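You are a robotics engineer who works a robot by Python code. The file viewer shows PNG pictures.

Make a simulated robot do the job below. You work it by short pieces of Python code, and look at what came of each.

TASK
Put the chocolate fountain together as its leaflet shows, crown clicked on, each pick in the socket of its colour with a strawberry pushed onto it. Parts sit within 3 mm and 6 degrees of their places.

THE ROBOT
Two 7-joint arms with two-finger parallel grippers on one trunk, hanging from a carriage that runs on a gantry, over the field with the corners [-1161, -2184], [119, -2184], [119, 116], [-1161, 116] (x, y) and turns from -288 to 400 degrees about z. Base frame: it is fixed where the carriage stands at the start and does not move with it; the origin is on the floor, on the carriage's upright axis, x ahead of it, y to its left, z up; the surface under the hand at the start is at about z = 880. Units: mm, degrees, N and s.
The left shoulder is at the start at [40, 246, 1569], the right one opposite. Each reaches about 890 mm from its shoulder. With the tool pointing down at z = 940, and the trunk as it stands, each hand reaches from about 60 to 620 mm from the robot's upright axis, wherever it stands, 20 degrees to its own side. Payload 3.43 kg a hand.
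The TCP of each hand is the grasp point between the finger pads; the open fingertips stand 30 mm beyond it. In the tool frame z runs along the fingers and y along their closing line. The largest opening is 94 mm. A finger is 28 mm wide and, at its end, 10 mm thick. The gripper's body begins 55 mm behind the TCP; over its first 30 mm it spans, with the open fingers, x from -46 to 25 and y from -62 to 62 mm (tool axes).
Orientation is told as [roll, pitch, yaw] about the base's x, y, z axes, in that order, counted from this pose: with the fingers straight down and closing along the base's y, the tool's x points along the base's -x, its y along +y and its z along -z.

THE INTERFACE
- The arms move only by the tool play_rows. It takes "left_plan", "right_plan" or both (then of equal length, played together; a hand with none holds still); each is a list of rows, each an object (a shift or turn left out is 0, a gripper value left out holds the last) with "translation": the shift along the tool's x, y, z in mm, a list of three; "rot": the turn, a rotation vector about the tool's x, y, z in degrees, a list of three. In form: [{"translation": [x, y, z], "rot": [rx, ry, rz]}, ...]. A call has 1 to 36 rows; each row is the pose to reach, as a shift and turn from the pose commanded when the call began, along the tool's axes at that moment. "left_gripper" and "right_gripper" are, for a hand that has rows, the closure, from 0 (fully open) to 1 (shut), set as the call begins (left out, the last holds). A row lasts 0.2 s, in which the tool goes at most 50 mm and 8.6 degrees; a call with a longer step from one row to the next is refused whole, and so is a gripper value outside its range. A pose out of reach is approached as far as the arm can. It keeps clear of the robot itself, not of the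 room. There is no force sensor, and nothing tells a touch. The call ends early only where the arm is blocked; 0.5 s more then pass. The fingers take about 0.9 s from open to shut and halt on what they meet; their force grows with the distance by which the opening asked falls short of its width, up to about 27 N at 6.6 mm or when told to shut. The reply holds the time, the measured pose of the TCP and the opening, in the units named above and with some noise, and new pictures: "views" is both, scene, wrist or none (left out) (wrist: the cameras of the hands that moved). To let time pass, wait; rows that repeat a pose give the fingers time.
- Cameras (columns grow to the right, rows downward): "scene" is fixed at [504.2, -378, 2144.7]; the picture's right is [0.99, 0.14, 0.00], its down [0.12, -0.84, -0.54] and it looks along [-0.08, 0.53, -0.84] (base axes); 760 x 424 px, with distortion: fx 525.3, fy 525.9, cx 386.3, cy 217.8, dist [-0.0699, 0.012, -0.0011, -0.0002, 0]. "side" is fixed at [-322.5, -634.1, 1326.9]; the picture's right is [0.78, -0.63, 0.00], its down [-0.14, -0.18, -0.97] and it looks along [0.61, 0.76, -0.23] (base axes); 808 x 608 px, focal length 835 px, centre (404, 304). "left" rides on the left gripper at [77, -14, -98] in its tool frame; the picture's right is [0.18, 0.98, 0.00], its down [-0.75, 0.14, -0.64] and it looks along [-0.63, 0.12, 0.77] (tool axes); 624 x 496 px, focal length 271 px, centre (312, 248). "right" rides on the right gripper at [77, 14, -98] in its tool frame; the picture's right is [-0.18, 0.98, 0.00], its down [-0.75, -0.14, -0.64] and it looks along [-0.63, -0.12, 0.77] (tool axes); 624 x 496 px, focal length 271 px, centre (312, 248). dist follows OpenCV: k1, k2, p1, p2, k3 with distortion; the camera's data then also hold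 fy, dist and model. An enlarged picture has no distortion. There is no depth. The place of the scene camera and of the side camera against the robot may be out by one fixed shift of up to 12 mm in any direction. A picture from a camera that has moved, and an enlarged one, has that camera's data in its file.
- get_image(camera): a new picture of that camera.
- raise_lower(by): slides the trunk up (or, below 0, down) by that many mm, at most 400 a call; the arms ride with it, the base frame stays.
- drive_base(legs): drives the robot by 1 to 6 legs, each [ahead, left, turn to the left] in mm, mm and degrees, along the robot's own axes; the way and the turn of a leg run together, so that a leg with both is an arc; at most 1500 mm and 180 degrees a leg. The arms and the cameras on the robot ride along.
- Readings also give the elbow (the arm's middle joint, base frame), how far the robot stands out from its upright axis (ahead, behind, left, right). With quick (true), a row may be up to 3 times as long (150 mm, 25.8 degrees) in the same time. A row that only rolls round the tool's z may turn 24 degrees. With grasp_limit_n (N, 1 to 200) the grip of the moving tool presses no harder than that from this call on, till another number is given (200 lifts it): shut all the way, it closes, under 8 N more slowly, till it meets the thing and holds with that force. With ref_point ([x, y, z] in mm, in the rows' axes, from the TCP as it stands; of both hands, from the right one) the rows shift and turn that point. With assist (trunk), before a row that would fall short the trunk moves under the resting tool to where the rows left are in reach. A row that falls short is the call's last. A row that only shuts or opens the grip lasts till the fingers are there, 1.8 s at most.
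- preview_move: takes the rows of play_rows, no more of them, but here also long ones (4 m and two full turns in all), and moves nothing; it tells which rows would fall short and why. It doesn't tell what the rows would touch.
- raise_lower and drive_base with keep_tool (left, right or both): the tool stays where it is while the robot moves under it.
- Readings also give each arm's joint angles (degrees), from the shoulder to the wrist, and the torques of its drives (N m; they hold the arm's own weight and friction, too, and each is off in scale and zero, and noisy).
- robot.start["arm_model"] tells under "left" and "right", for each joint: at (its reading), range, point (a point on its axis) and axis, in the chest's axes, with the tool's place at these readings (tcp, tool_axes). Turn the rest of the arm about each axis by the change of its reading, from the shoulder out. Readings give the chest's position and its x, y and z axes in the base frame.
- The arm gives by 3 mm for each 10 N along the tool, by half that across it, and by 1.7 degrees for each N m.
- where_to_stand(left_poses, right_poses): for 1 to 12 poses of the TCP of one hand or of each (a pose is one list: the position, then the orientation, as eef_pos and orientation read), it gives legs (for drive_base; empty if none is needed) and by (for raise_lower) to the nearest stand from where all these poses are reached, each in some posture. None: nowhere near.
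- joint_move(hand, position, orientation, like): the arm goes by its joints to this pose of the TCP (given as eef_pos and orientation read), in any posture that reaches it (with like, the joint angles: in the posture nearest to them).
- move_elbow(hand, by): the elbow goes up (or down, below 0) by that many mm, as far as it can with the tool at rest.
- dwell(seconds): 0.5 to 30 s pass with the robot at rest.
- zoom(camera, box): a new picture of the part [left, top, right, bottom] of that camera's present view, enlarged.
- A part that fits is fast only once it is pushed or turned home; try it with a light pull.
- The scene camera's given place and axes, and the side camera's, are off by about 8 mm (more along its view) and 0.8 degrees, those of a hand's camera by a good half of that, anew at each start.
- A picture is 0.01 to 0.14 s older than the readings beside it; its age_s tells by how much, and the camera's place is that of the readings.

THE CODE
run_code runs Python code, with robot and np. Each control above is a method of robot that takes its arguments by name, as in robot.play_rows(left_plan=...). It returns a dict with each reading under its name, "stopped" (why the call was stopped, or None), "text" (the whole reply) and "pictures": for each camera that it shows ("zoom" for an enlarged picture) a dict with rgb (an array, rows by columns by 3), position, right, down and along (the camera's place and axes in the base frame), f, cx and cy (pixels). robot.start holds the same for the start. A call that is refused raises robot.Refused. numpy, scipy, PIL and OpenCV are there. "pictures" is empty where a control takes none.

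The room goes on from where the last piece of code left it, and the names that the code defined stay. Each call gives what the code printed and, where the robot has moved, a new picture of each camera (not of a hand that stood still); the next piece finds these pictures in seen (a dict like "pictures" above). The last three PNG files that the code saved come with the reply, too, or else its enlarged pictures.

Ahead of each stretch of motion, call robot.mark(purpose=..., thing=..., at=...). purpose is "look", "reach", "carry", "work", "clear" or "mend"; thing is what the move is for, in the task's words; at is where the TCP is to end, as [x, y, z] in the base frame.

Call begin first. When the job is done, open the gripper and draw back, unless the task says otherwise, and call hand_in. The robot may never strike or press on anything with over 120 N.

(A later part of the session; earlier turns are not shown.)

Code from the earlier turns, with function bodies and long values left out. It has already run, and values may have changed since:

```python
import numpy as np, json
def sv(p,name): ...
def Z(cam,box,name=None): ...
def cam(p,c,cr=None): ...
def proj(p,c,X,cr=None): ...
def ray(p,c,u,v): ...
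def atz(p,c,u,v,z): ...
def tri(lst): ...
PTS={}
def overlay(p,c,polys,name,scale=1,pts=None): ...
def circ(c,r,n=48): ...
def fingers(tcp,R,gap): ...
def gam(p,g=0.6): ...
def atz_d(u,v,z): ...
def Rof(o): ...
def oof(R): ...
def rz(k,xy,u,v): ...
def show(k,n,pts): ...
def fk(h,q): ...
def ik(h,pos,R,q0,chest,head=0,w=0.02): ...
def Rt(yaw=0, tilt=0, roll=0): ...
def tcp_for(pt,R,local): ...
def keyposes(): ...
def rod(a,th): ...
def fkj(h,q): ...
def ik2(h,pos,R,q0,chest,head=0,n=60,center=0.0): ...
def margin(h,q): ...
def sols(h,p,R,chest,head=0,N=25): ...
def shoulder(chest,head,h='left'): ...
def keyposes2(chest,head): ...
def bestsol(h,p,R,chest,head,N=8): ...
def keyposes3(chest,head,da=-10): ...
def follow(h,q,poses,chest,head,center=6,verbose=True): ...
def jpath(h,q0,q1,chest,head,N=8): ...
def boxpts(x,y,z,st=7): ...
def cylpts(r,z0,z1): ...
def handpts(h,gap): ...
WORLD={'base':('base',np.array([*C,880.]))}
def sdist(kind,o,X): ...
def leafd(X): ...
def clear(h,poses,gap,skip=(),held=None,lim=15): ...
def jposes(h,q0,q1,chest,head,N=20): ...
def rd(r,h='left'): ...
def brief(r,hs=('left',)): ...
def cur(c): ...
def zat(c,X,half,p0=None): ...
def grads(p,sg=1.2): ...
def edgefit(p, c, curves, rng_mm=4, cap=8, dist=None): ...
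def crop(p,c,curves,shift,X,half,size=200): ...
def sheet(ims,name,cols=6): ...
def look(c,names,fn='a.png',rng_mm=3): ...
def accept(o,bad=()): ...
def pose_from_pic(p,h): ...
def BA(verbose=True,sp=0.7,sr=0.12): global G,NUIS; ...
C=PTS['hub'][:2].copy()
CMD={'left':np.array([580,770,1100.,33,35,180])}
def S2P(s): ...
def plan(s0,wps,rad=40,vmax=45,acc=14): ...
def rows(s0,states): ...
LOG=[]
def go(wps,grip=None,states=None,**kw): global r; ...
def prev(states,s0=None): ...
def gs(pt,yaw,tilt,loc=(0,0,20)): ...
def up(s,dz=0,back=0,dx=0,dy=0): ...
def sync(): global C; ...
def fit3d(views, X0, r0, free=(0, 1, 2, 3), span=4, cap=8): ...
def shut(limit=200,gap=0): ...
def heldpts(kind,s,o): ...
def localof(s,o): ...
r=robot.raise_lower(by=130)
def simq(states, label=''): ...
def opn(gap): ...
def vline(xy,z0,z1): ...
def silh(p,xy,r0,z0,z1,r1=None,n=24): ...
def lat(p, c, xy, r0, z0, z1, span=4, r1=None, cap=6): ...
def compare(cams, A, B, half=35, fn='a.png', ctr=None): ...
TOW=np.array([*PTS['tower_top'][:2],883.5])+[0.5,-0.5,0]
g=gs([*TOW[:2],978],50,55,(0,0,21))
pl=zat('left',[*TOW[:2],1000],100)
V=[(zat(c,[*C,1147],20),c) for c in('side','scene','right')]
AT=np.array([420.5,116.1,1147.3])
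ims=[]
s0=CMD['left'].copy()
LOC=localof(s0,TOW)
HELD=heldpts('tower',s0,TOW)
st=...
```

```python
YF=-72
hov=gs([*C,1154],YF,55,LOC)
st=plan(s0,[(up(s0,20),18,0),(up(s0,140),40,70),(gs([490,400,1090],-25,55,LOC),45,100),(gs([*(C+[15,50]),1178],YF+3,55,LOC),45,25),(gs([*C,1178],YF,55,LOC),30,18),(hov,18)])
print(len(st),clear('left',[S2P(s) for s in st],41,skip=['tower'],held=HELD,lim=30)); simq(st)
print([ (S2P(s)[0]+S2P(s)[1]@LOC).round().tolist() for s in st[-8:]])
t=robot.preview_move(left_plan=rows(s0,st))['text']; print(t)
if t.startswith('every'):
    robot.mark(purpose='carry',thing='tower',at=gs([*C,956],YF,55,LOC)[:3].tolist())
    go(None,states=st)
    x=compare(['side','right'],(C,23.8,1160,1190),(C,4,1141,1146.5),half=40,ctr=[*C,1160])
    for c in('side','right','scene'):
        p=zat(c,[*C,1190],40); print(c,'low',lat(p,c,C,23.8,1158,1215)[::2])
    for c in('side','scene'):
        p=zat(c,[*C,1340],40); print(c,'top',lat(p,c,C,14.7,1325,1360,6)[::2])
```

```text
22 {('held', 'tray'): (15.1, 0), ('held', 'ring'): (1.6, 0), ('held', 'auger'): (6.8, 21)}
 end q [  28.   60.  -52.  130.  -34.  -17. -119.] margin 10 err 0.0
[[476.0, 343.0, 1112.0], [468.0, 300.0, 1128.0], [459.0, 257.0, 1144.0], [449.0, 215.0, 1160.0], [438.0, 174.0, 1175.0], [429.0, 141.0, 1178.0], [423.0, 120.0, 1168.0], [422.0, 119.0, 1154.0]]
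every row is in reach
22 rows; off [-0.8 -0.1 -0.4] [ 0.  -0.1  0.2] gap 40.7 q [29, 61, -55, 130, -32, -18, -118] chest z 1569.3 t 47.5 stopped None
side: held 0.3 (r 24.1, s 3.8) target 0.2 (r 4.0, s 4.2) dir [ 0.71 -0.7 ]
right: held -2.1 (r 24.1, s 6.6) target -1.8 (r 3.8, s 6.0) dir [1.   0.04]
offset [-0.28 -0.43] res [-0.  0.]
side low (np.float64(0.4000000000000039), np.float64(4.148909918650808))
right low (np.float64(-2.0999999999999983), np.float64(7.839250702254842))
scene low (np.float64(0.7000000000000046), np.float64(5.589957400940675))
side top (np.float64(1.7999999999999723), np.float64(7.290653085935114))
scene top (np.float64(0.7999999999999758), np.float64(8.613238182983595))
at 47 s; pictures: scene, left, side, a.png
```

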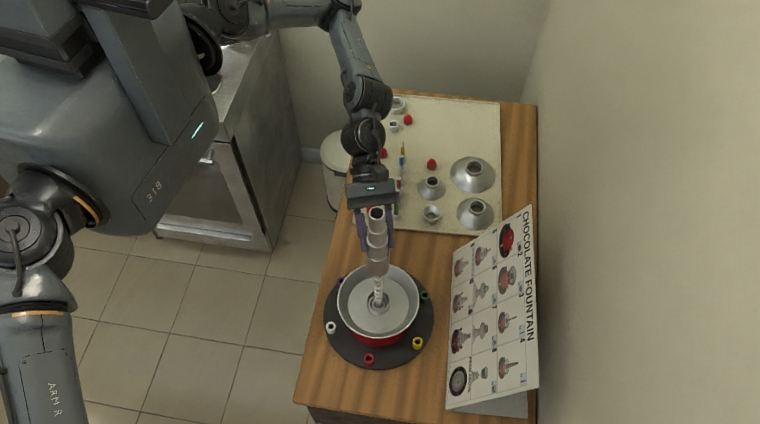

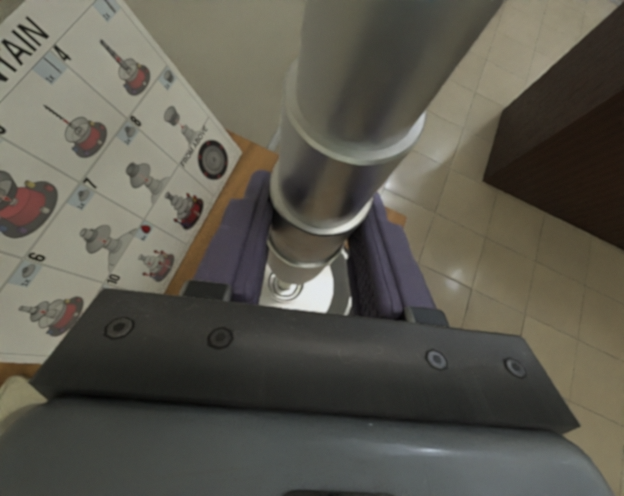

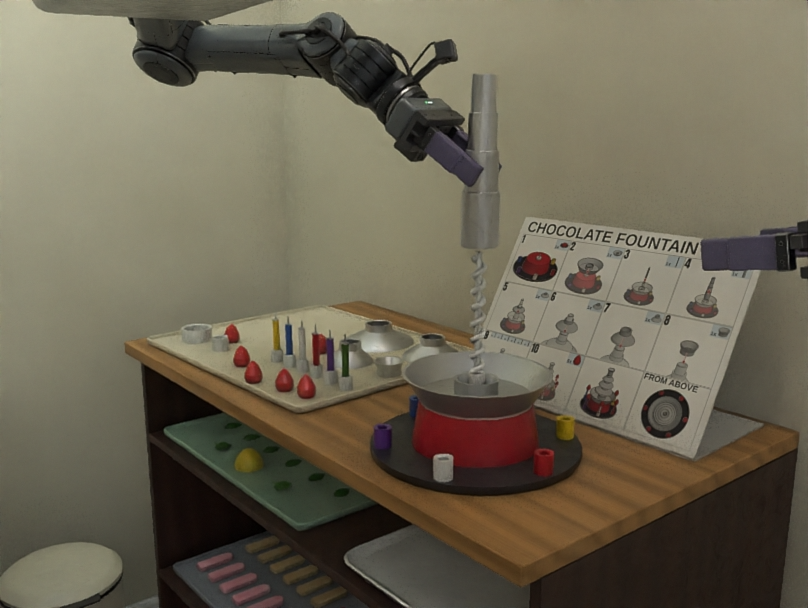

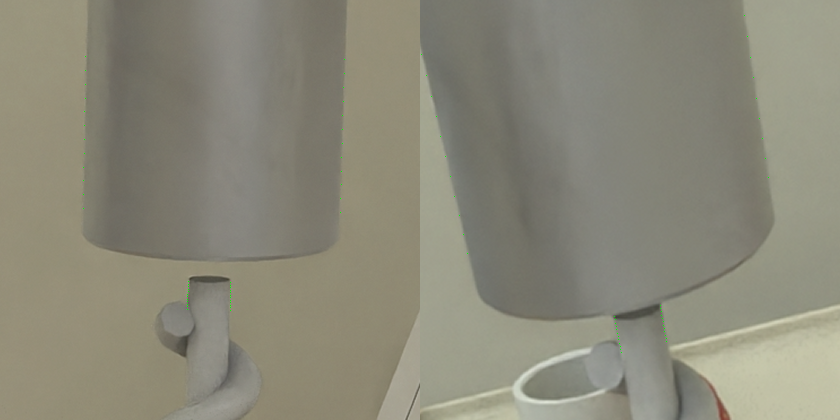

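```python
Cc=C+[0.3,0.3]
go([(gs([*Cc,1146],YF,55.5,LOC),7,2),(gs([*Cc,1125],YF,55.5,LOC),10,0),(gs([*Cc,984],YF,55.5,LOC),24)])
print(r['left_joint torques'],LOG[-2][1]['left_joint torques'])
x=compare(['side','right'],(C,24,988,1018),(C,28.7,962,976),half=42,ctr=[*C,988])
for c in('side','right'):
    p=zat(c,[*C,1170],40); print(c,'top',lat(p,c,C,14.7,1155,1190,6)[::2])
```

```text
10 rows; off [-0.8  0.5  0.7] [0.1 0.1 0.1] gap 40.7 q [18, 51, -63, 107, -16, -8, -143] chest z 1569.3 t 50.0 stopped None
[10.56, 7.15, 6.22, 6.56, 1.49, 1.07, 0.22] [12.22, 6.56, 7.74, 4.06, 1.89, 0.75, 0.27]
side: held -0.4 (r 24.0, s 6.1) target 0.0 (r 28.9, s 7.4) dir [ 0.71 -0.7 ]
right: held -1.9 (r 23.8, s 5.5) target -2.6 (r 28.9, s 6.7) dir [1.   0.04]
offset [0.65 1.22] res [0. 0.]
side top (np.float64(0.2999999999999776), np.float64(7.862718399499285))
right top (np.float64(-2.100000000000014), np.float64(11.013789070515935))
at 50 s; pictures: scene, left, side, a.png
```

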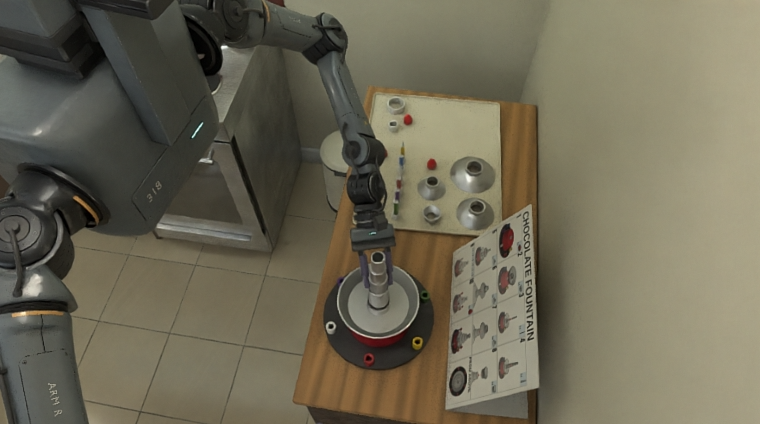

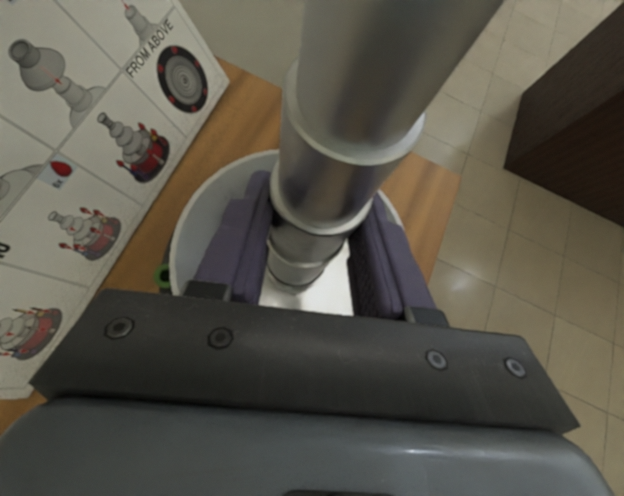

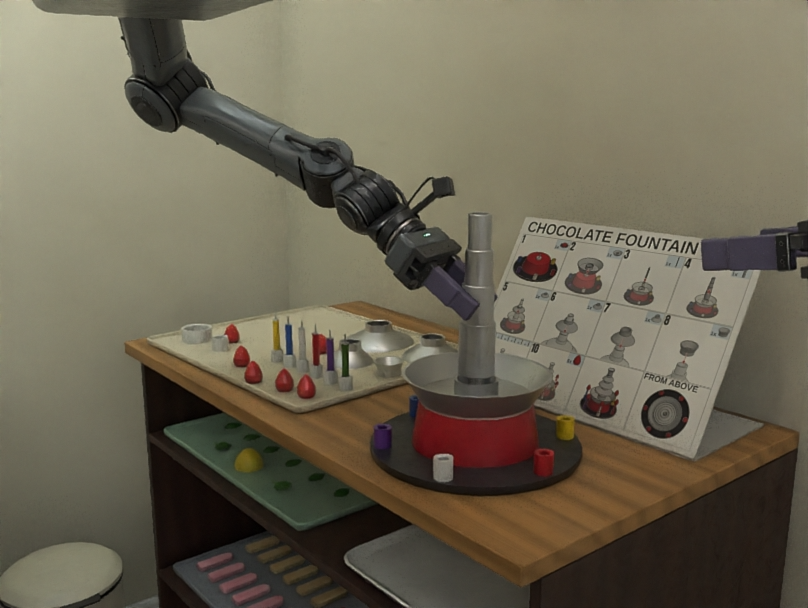

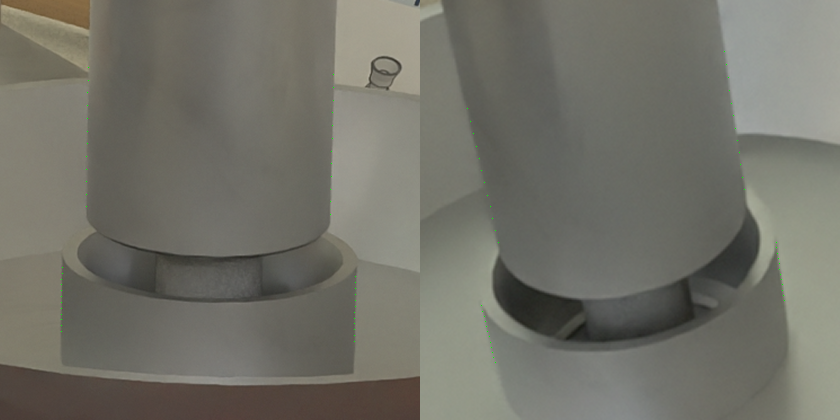

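```python
s0=CMD['left'].copy()
go([(up(s0,-5,dx=-.5,dy=-.9),6,2),(up(s0,-12,dx=-.5,dy=-.9),6,0),(up(s0,-30.5,dx=-.5,dy=-.9),9)])
print(r['left_joint torques'],LOG[-2][1]['left_joint torques'])
V=[(zat(c,[*C,1166],25),c) for c in('side','scene')]
print('top',fit3d(V,[*C,1166.5],14.8,free=(0,1,2),span=3))
sheet([crop(zat(c,[*C,z],35),c,[],np.zeros(2),[*C,z],35,420) for z in(1160,975) for c in('side','right','scene')],'a.png',3)
```

```text
5 rows; off [1.2 0.6 4.5] [-0.3  0.1  0.1] gap 40.7 q [17, 48, -64, 102, -14, -5, -145] chest z 1569.4 t 51.3 stopped None
[9.0, 6.74, 4.44, 3.24, 0.74, 0.2, 0.12] [10.56, 7.15, 6.22, 6.56, 1.49, 1.07, 0.22]
top (np.float64(12.217843172031145), array([ 423.10213952,  117.79671283, 1166.42308423,   14.8       ]))
at 51 s; pictures: scene, left, side, a.png
```

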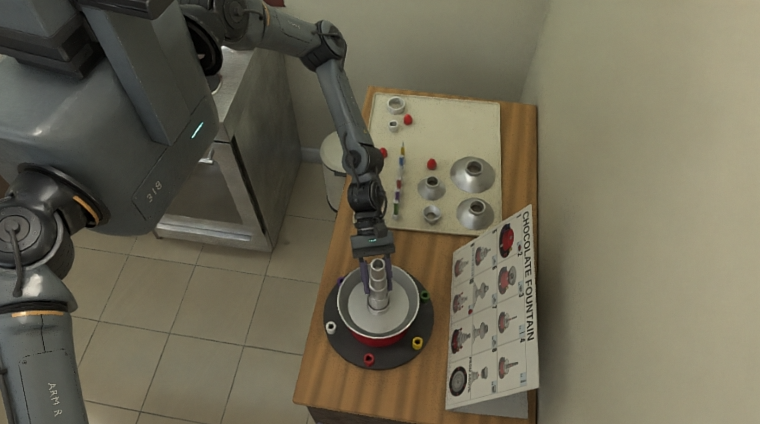

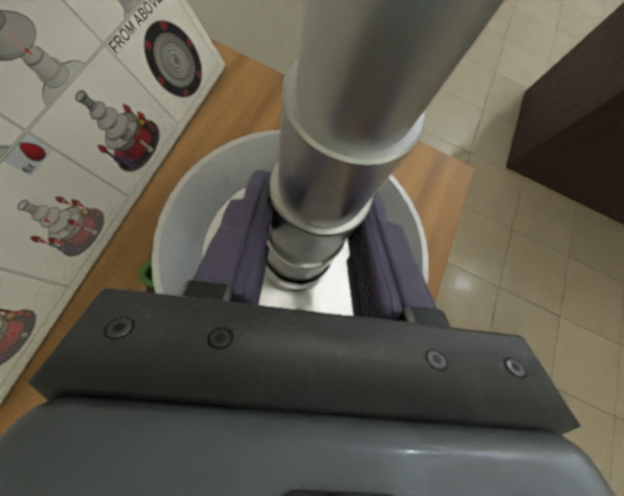

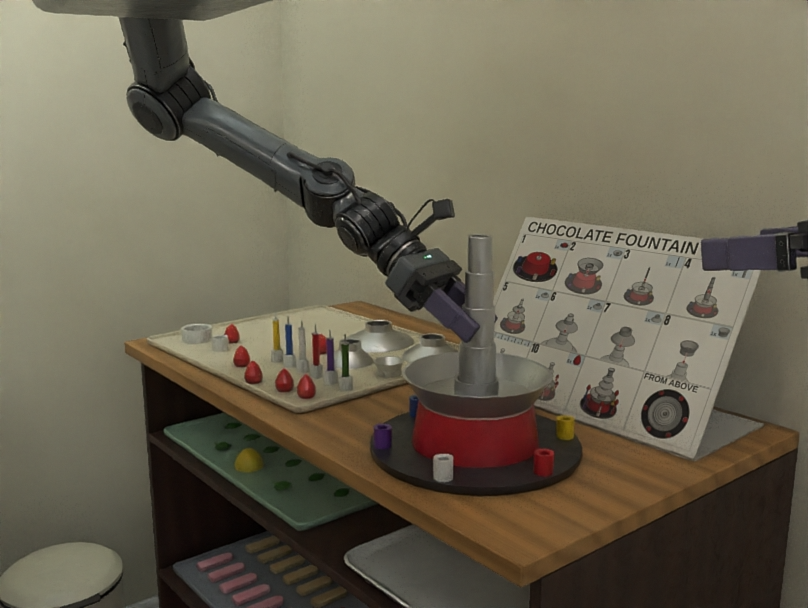

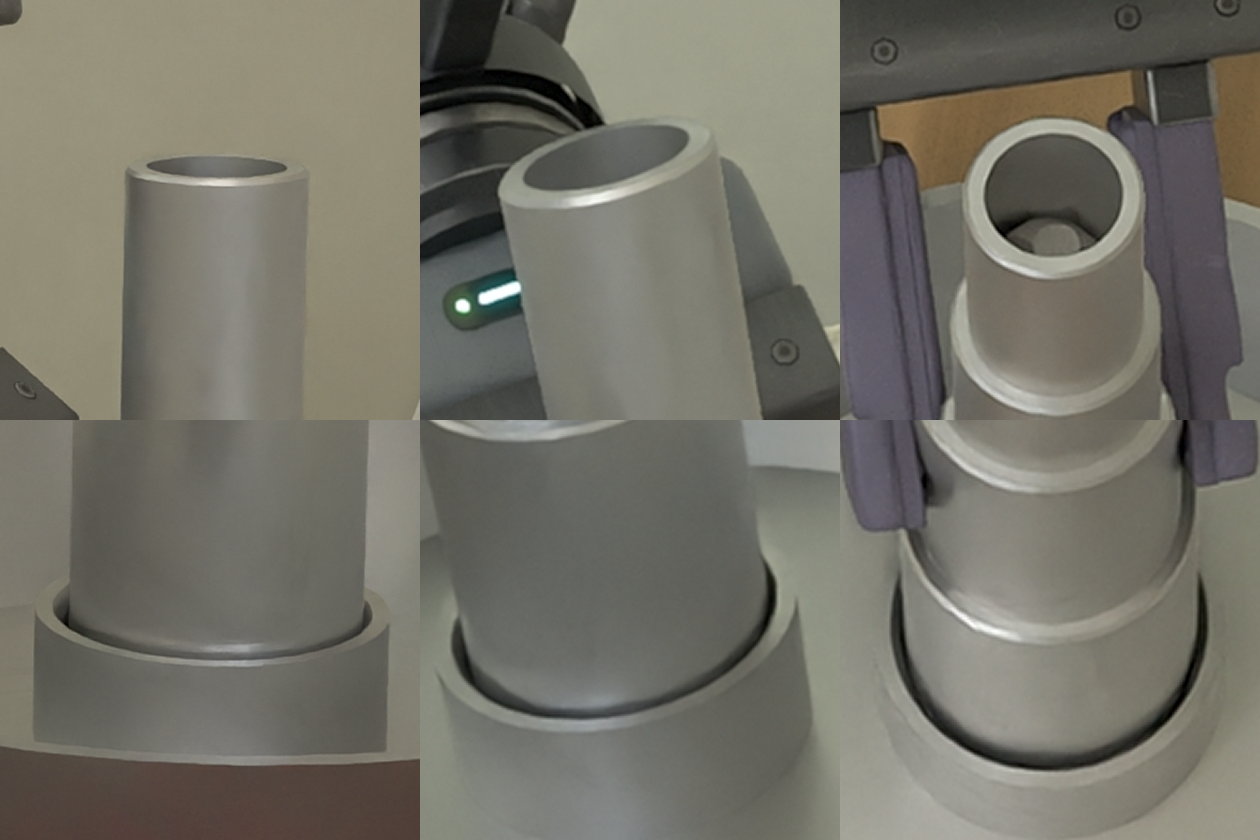

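```python
WORLD['tower'][1][:]=[*C,956]; del WORLD['auger']
def tiergrasp(xy,yaw,z=908.7,s=4):
    f=np.array([np.cos(np.radians(yaw)),np.sin(np.radians(yaw))])
    return gs([*(np.array(xy[:2])+s*f),z],yaw,55,(-14,0,30))
for n in WORLD:
    if WORLD[n][1][2]==884: WORLD[n][1][2]=883.5
TL=np.array([*PTS['tierL'][:2],883.5])
s0=CMD['left'].copy()
for yw in (0,15):
    g=tiergrasp(TL,yw)
    st=plan(s0,[(up(s0,back=75),35,35),(up(g,55,back=70),45,50),(up(g,20,back=25),30)])
    print(len(st),clear('left',[S2P(s) for s in st+[g]],72,lim=40)); simq(st+[g]); prev(st+[g])
```

```text
16 {('fing', 'tower'): (14.9, 0), ('fing', 'tierL'): (6.5, 16), ('fing', 'tray'): (24.7, 16), ('body', 'tierS'): (32.8, 16), ('body', 'sb6'): (33.2, 16), ('wrist', 'p_blue'): (29.2, 16), ('wrist', 'p_yellow'): (26.4, 16)}
 end q [ 23.  41. -67.  30.  18.  10. -97.] margin 28 err 0.0
every row is in reach
16 {('fing', 'tower'): (14.9, 0), ('fing', 'tierL'): (6.5, 16), ('fing', 'tray'): (24.7, 16), ('body', 'tierS'): (24.2, 16), ('body', 'sb6'): (31.9, 16), ('wrist', 'p_white'): (29.1, 16), ('wrist', 'p_blue'): (29.4, 16)}
 end q [ 21.  41. -65.  39.  19. -10. -92.] margin 28 err 0.0
every row is in reach
at 51 s; pictures: scene, side
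```

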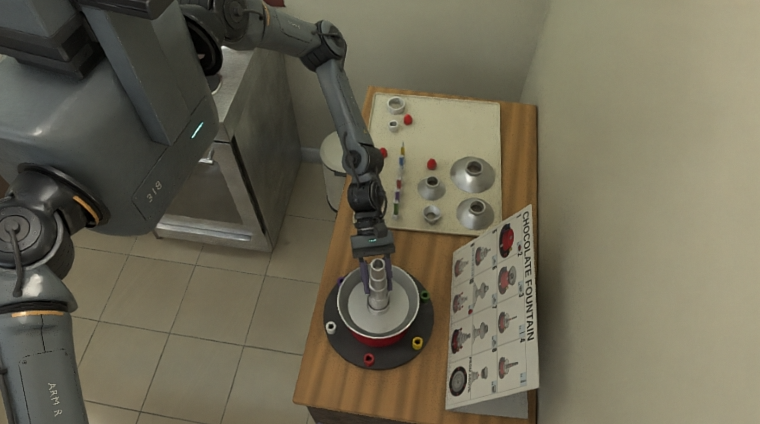

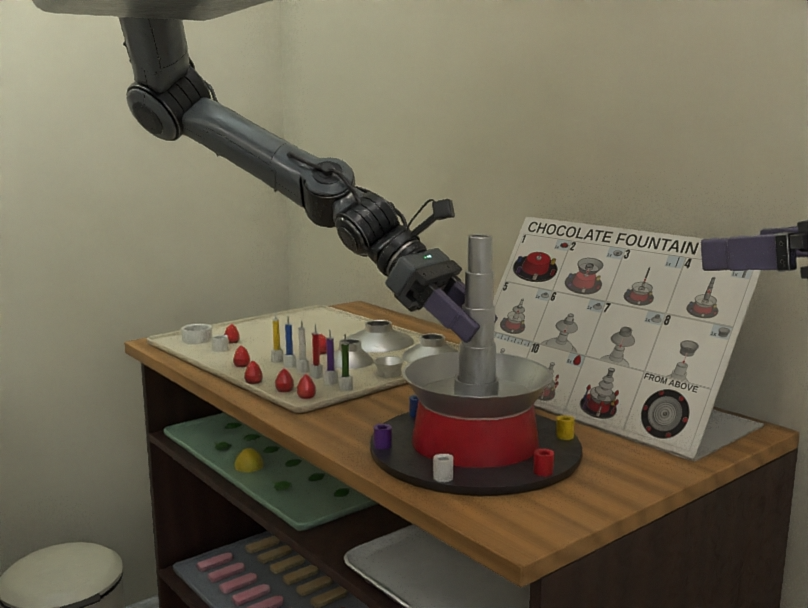

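```python
g=tiergrasp(TL,12)
st=plan(s0,[(up(s0,back=75),35,35),(up(g,55,back=60),45,50),(up(g,10,back=10),25,8),(g,12)])
print(clear('left',[S2P(s) for s in st],72,lim=25))
robot.mark(purpose='clear',thing='tower',at=up(s0,back=75)[:3].tolist())
opn(72)
robot.mark(purpose='reach',thing='big tier',at=g[:3].tolist())
go(None,states=st)
def inhand(X,rads,half=None,fn='a.png',free=(0,1)):
    # where a level circle lies by the left camera, as seen from the commanded pose
    p=zat('left',X,half or rads[0]+12); t,R=pose_from_pic(p,'left'); pc,Rc=S2P(CMD['left'])
    s,v=fit3d([(p,'left')],X,rads[0],free=free,span=3)
    Xc=pc+Rc@(R.T@(v[:3]-t))
    overlay(p,'left',[circ(v[:3],q) for q in [v[3]]+list(rads[1:])],fn)
    print('fit',v.round(1),round(s,1),'from commanded pose',Xc.round(1),'minus model',(Xc-X).round(1)); return Xc
Xc=inhand(np.array([*TL[:2],921.8]),[26,21.3])
sv(zat('side',[*TL[:2],920],70),'b.png')
V=[(zat(c,[*C,1166],25),c) for c in('side','scene')]
print('tower top',fit3d(V,[*C,1166.5],14.8,free=(0,1,2),span=3))
```

```text
{('fing', 'tower'): (14.9, 0), ('fing', 'tierL'): (6.5, 17), ('fing', 'tray'): (24.7, 17), ('body', 'tierS'): (24.6, 17)}
1 rows; off [-0.3  0.6 -1. ] [ 0.1  0.2 -0.1] gap 71.4 q [17, 48, -64, 101, -14, -5, -145] chest z 1569.2 t 52.3 stopped None
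18 rows; off [ 0.3  0.4 -0.1] [ 0.  -0.3  0.1] gap 71.4 q [16, 39, -49, 39, 16, -3, -106] chest z 1569.3 t 56.4 stopped None
fit [628.3 605.8 921.8  26. ] 3.0 from commanded pose [628.9 605.1 921.8] minus model [-0.3 -0.4  0. ]
tower top (np.float64(11.79691831608187), array([ 423.03205919,  117.88737569, 1166.44585021,   14.8       ]))
at 56 s; pictures: scene, left, side, a.png, b.png
```

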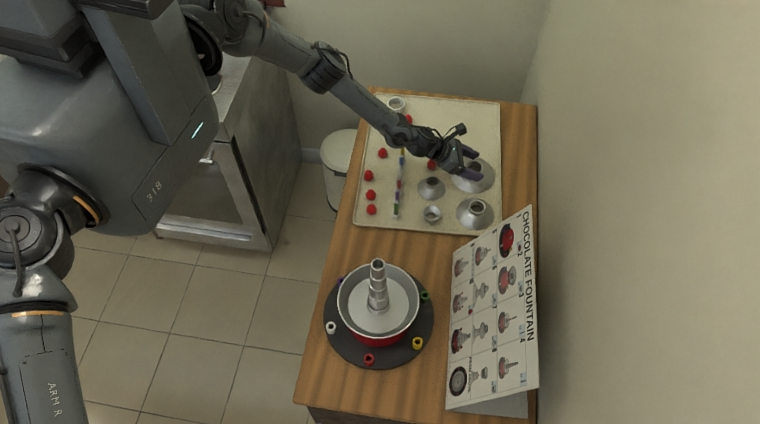

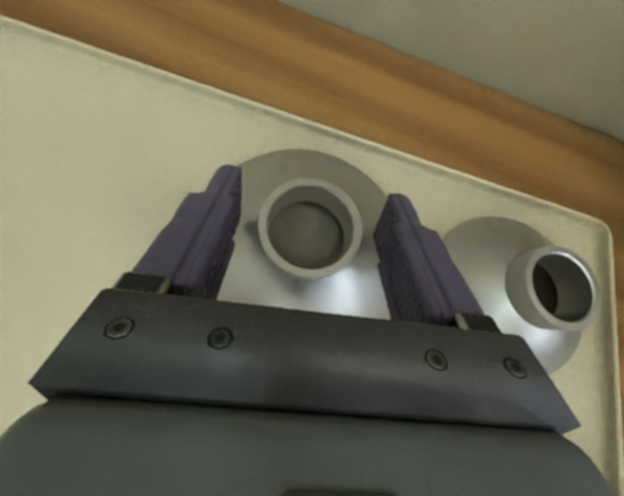

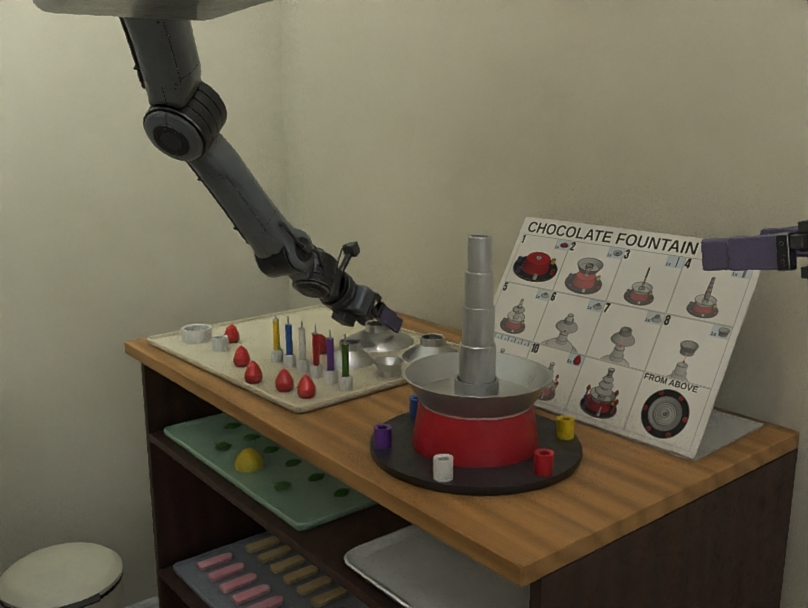

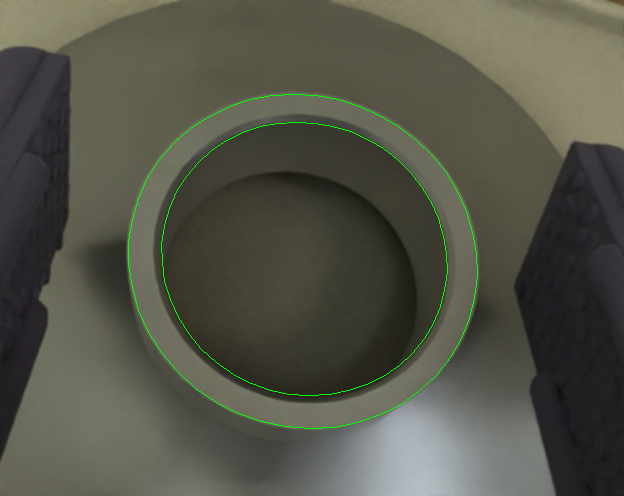

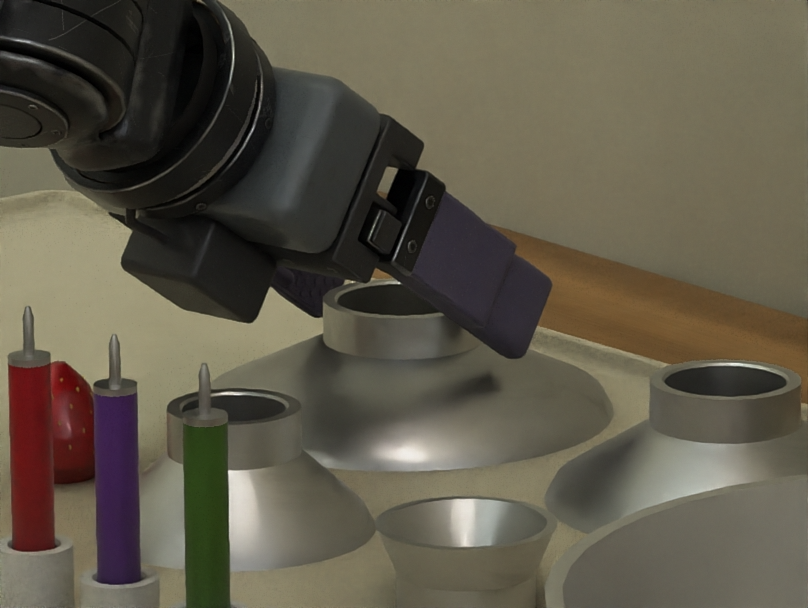

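```python
shut()
Xc=inhand(np.array([*TL[:2],921.8]),[26,21.3])
s0=CMD['left'].copy(); O=Xc-[0,0,38.3]; LOC=localof(s0,O); HELD=heldpts('tierL',s0,O)
CT_=np.array([422.6,118.1]); YF=-65
def carry_tier(zend):
    return plan(s0,[(up(s0,20),18,0),(up(s0,110),40,60),(gs([500,330,1150],-35,55,LOC),45,80),(gs([*(CT_+[20,55]),1192],YF+3,55,LOC),45,25),(gs([*CT_,1192],YF,55,LOC),30,16),(gs([*CT_,1150],YF,55,LOC),18,0),(gs([*CT_,zend],YF,55,LOC),26)])
st=carry_tier(1057.5)
print(len(st),clear('left',[S2P(s) for s in st],52,skip=['tierL'],lim=30),clear('left',[S2P(s) for s in st[:-7]],52,skip=['tierL'],held=HELD,lim=40)); simq(st); prev(st)
print([ (S2P(s)[0]+S2P(s)[1]@LOC).round().tolist() for s in st])
print(clear('left',[S2P(gs([*CT_,1001.5],YF,55,LOC))],66,skip=['tierL'],lim=30))
```

```text
1 rows; off [-0.3  0.  -0.3] [ 0.1 -0.2  0.1] gap 50.5 q [16, 40, -49, 39, 16, -4, -106] chest z 1569.3 t 57.5 stopped None
fit [629.  604.7 921.8  26. ] 3.2 from commanded pose [628.5 605.2 921. ] minus model [-0.6 -0.3 -0.8]
23 {('fing', 'tower'): (8.2, 22), ('body', 'tower'): (27.3, 22)} {('body', 'tierS'): (36.7, 0), ('wrist', 'p_blue'): (39.3, 0), ('held', 'tray'): (14.2, 0), ('held', 'tierM'): (23.1, 0), ('held', 'tierS'): (30.9, 0), ('held', 'tower'): (22.3, 13)}
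 end q [  24.   53.  -72.  112.   -6.  -16. -136.] margin 13 err 0.0
every row is in reach
[[629.0, 605.0, 898.0], [629.0, 605.0, 920.0], [628.0, 605.0, 955.0], [622.0, 590.0, 993.0], [607.0, 558.0, 1020.0], [590.0, 521.0, 1041.0], [573.0, 484.0, 1062.0], [556.0, 447.0, 1083.0], [538.0, 410.0, 1104.0], [521.0, 373.0, 1125.0], [504.0, 334.0, 1143.0], [488.0, 294.0, 1158.0], [472.0, 253.0, 1171.0], [457.0, 211.0, 1182.0], [442.0, 171.0, 1191.0], [431.0, 141.0, 1192.0], [423.0, 119.0, 1183.0], [423.0, 118.0, 1165.0], [423.0, 118.0, 1147.0], [423.0, 118.0, 1122.0], [423.0, 118.0, 1096.0], [423.0, 118.0, 1071.0], [423.0, 118.0, 1058.0]]
{('fing', 'tower'): (9.9, 0), ('body', 'tower'): (24.2, 0), ('cam', 'tower'): (23.2, 0)}
at 58 s; pictures: scene, left, side, a.png
```

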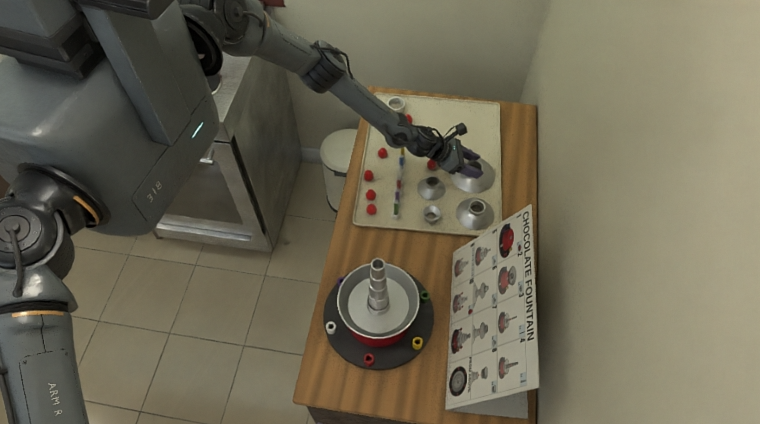

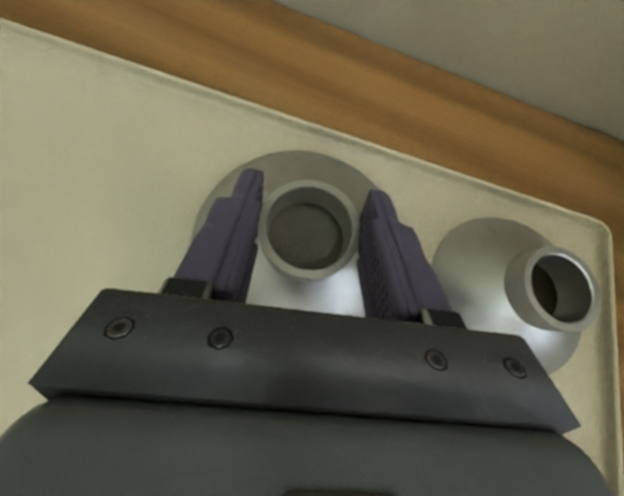

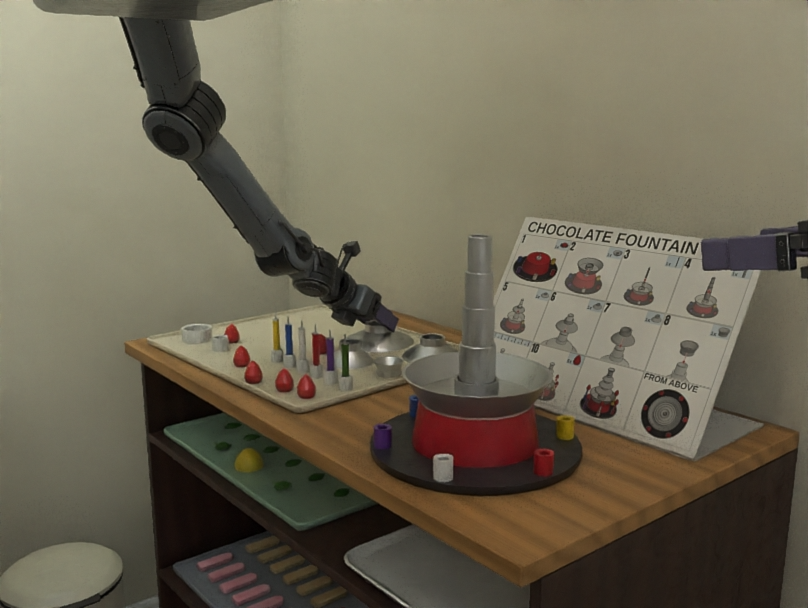

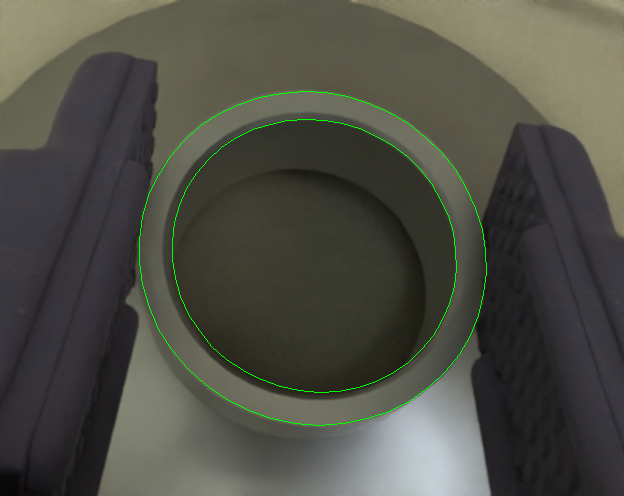

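```python
robot.mark(purpose='carry',thing='big tier',at=gs([*CT_,1001.5],YF,55,LOC)[:3].tolist())
go(None,states=st)
x=compare(['side','right'],(CT_,26,1083,1094),(CT_,17.8,1100,1118),half=42,ctr=[*CT_,1095])
sv(zat('left',[*CT_,1096],40),'b.png')
```

```text
23 rows; off [ 0.8  0.2 -0.5] [ 0.  -0.1  0.2] gap 50.5 q [12, 49, -56, 112, -14, -17, -142] chest z 1569.3 t 62.6 stopped None
side: held 0.5 (r 26.0, s 3.9) target 0.4 (r 18.1, s 3.4) dir [ 0.71 -0.7 ]
right: held -0.9 (r 25.5, s 3.8) target -2.0 (r 17.8, s 12.2) dir [1.   0.04]
offset [1.06 0.93] res [0. 0.]
at 63 s; pictures: scene, left, side, a.png, b.png
```

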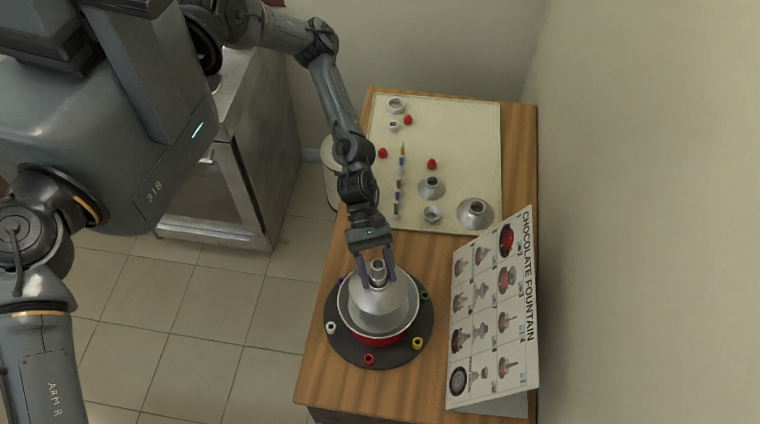

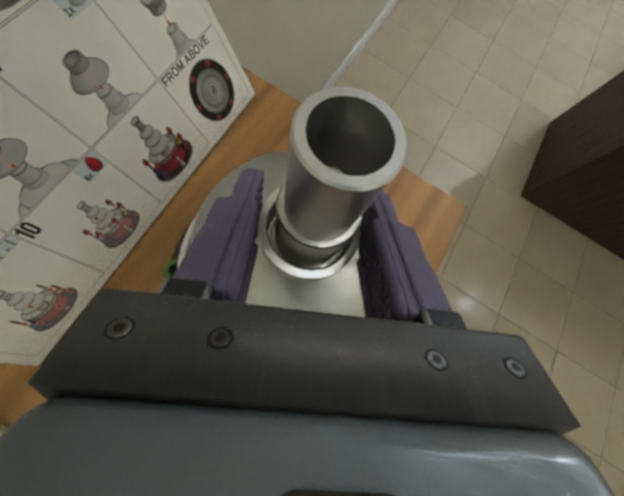

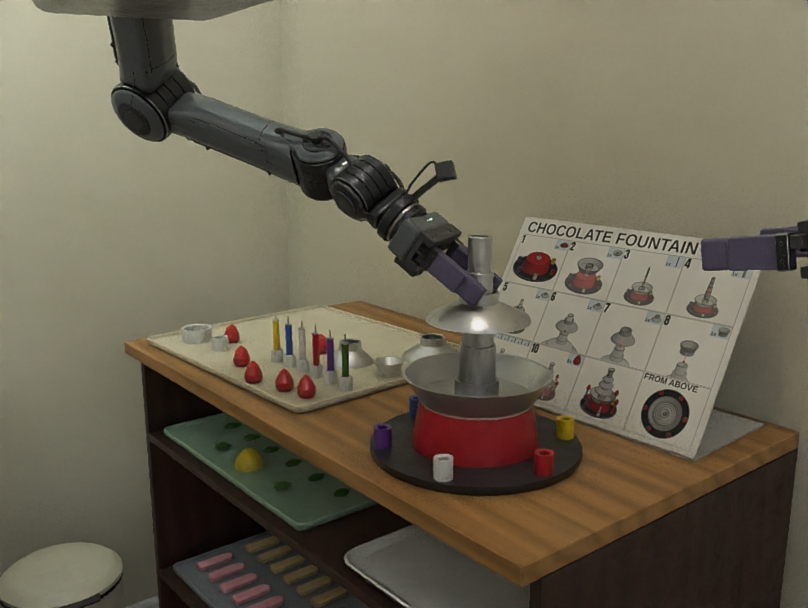

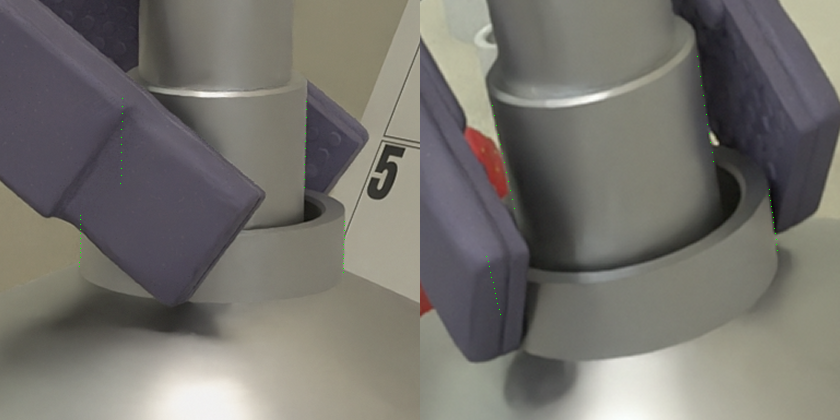

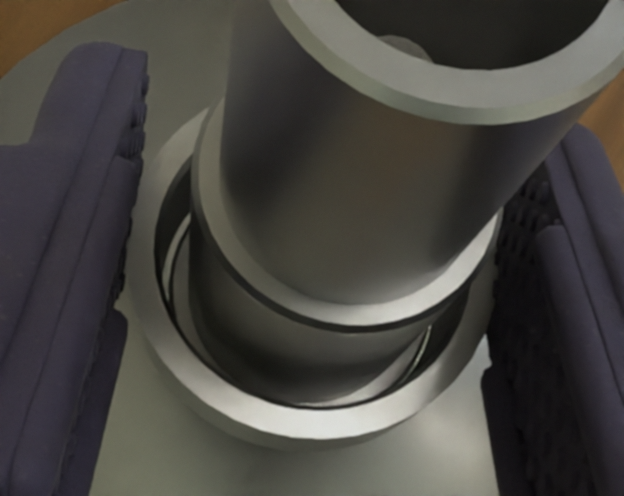

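```python
s0=CMD['left'].copy(); d=dict(dx=-.6,dy=-.4)
go([(up(s0,-4,**d),6,2),(up(s0,-12,**d),7,0),(up(s0,-48,**d),14,0),(up(s0,-56.5,**d),7)])
print(r['left_joint torques'],LOG[-2][1]['left_joint torques'])
V=[(zat(c,[*C,1010],75),c) for c in('side','scene')]
print('rim',fit3d(V,[*C,1001.5],68,span=4))
sheet([crop(zat(c,[*C,1030],75),c,[],np.zeros(2),[*C,1030],75,600) for c in('side','right')],'a.png',3)
```

```text
6 rows; off [ 1.2 -0.1  7.8] [-0.4 -0.3  0.1] gap 50.5 q [10, 45, -58, 104, -11, -12, -147] chest z 1569.3 t 64.1 stopped None
[5.54, 7.44, 2.23, -1.1, -0.03, -1.06, 0.21] [10.25, 5.56, 5.4, 5.69, 1.22, 0.99, 0.17]
rim (np.float64(8.536971937311858), array([ 423.75770696,  117.99705418, 1008.74158971,   68.09726742]))
at 64 s; pictures: scene, left, side, a.png
```

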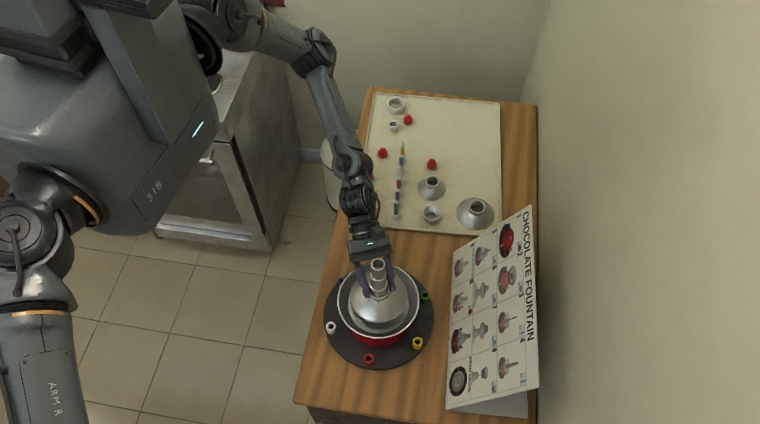

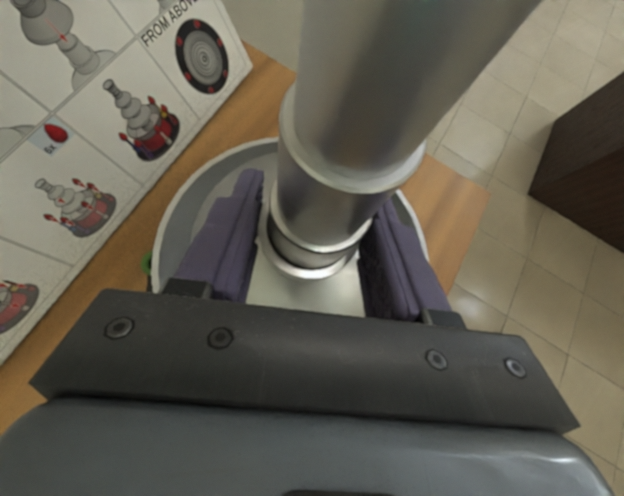

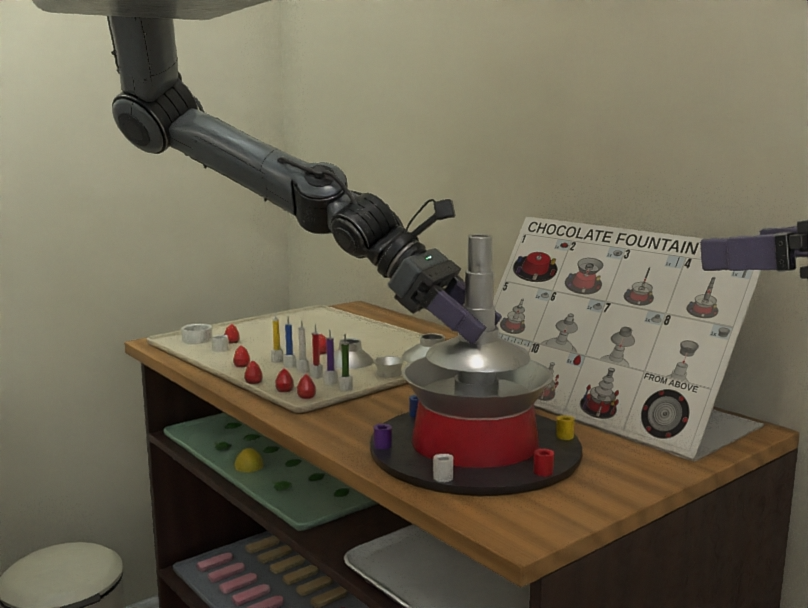

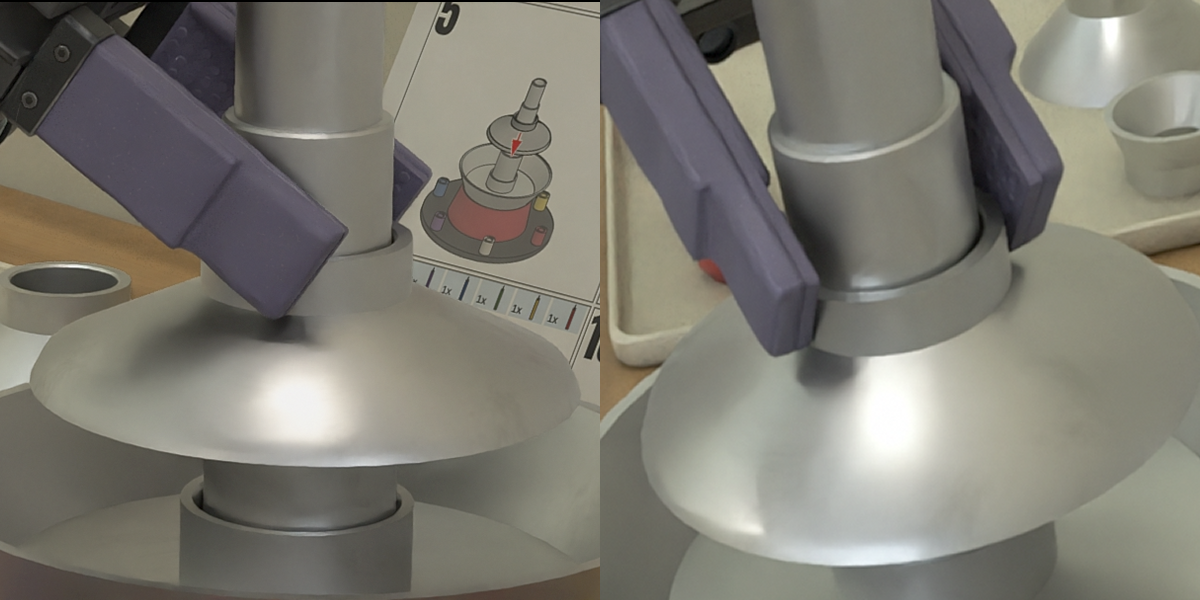

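```python
WORLD['tierL'][1][:]=[*CT_,1008.5]
robot.mark(purpose='clear',thing='big tier',at=up(CMD['left'],7,back=70)[:3].tolist())
s1=up(CMD['left'],7); go(None,grip=68,states=[s1,s1])
s0=CMD['left'].copy(); TM=np.array([*PTS['tierM'][:2],883.5])+[-.3,-.3,0]
for yw in (-10,5):
    g=tiergrasp(TM,yw)
    st=plan(s0,[(up(s0,10,back=70),35,35),(up(g,65,back=50),45,50),(up(g,10,back=10),25,8),(g,12)])
    print(len(st),clear('left',[S2P(s) for s in st],68,lim=35)); simq(st); prev(st)
V=[(zat(c,[*C,1010],75),c) for c in('side','scene')]
print('rim',fit3d(V,[*C,1008.5],68,span=3))
```

```text
2 rows; off [ 0.7 -0.2  0.3] [-0.  -0.1 -0. ] gap 67.6 q [10, 45, -58, 104, -11, -12, -147] chest z 1568.8 t 65.1 stopped None
16 {('fing', 'tower'): (12.6, 0), ('fing', 'tierL'): (7.8, 0), ('fing', 'tierM'): (7.8, 15), ('fing', 'tray'): (24.7, 15), ('body', 'crown'): (27.4, 15), ('body', 'tierS'): (32.5, 15), ('wrist', 'p_red'): (33.3, 15)}
 end q [  24.   40.  -70.   46.   17.    1. -105.] margin 28 err 0.0
every row is in reach
16 {('fing', 'tower'): (12.6, 0), ('fing', 'tierL'): (7.9, 0), ('fing', 'tierM'): (7.8, 15), ('fing', 'tray'): (24.7, 15), ('body', 'crown'): (28.4, 15), ('wrist', 'p_purple'): (31.1, 15)}
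 end q [  23.   38.  -69.   50.   21.  -16. -101.] margin 28 err 0.0
every row is in reach
rim (np.float64(8.468576475483204), array([ 423.72250537,  118.08059684, 1008.72168344,   68.14078507]))
at 65 s; pictures: scene, left, side, 289_zoom.png, 290_zoom.png
```

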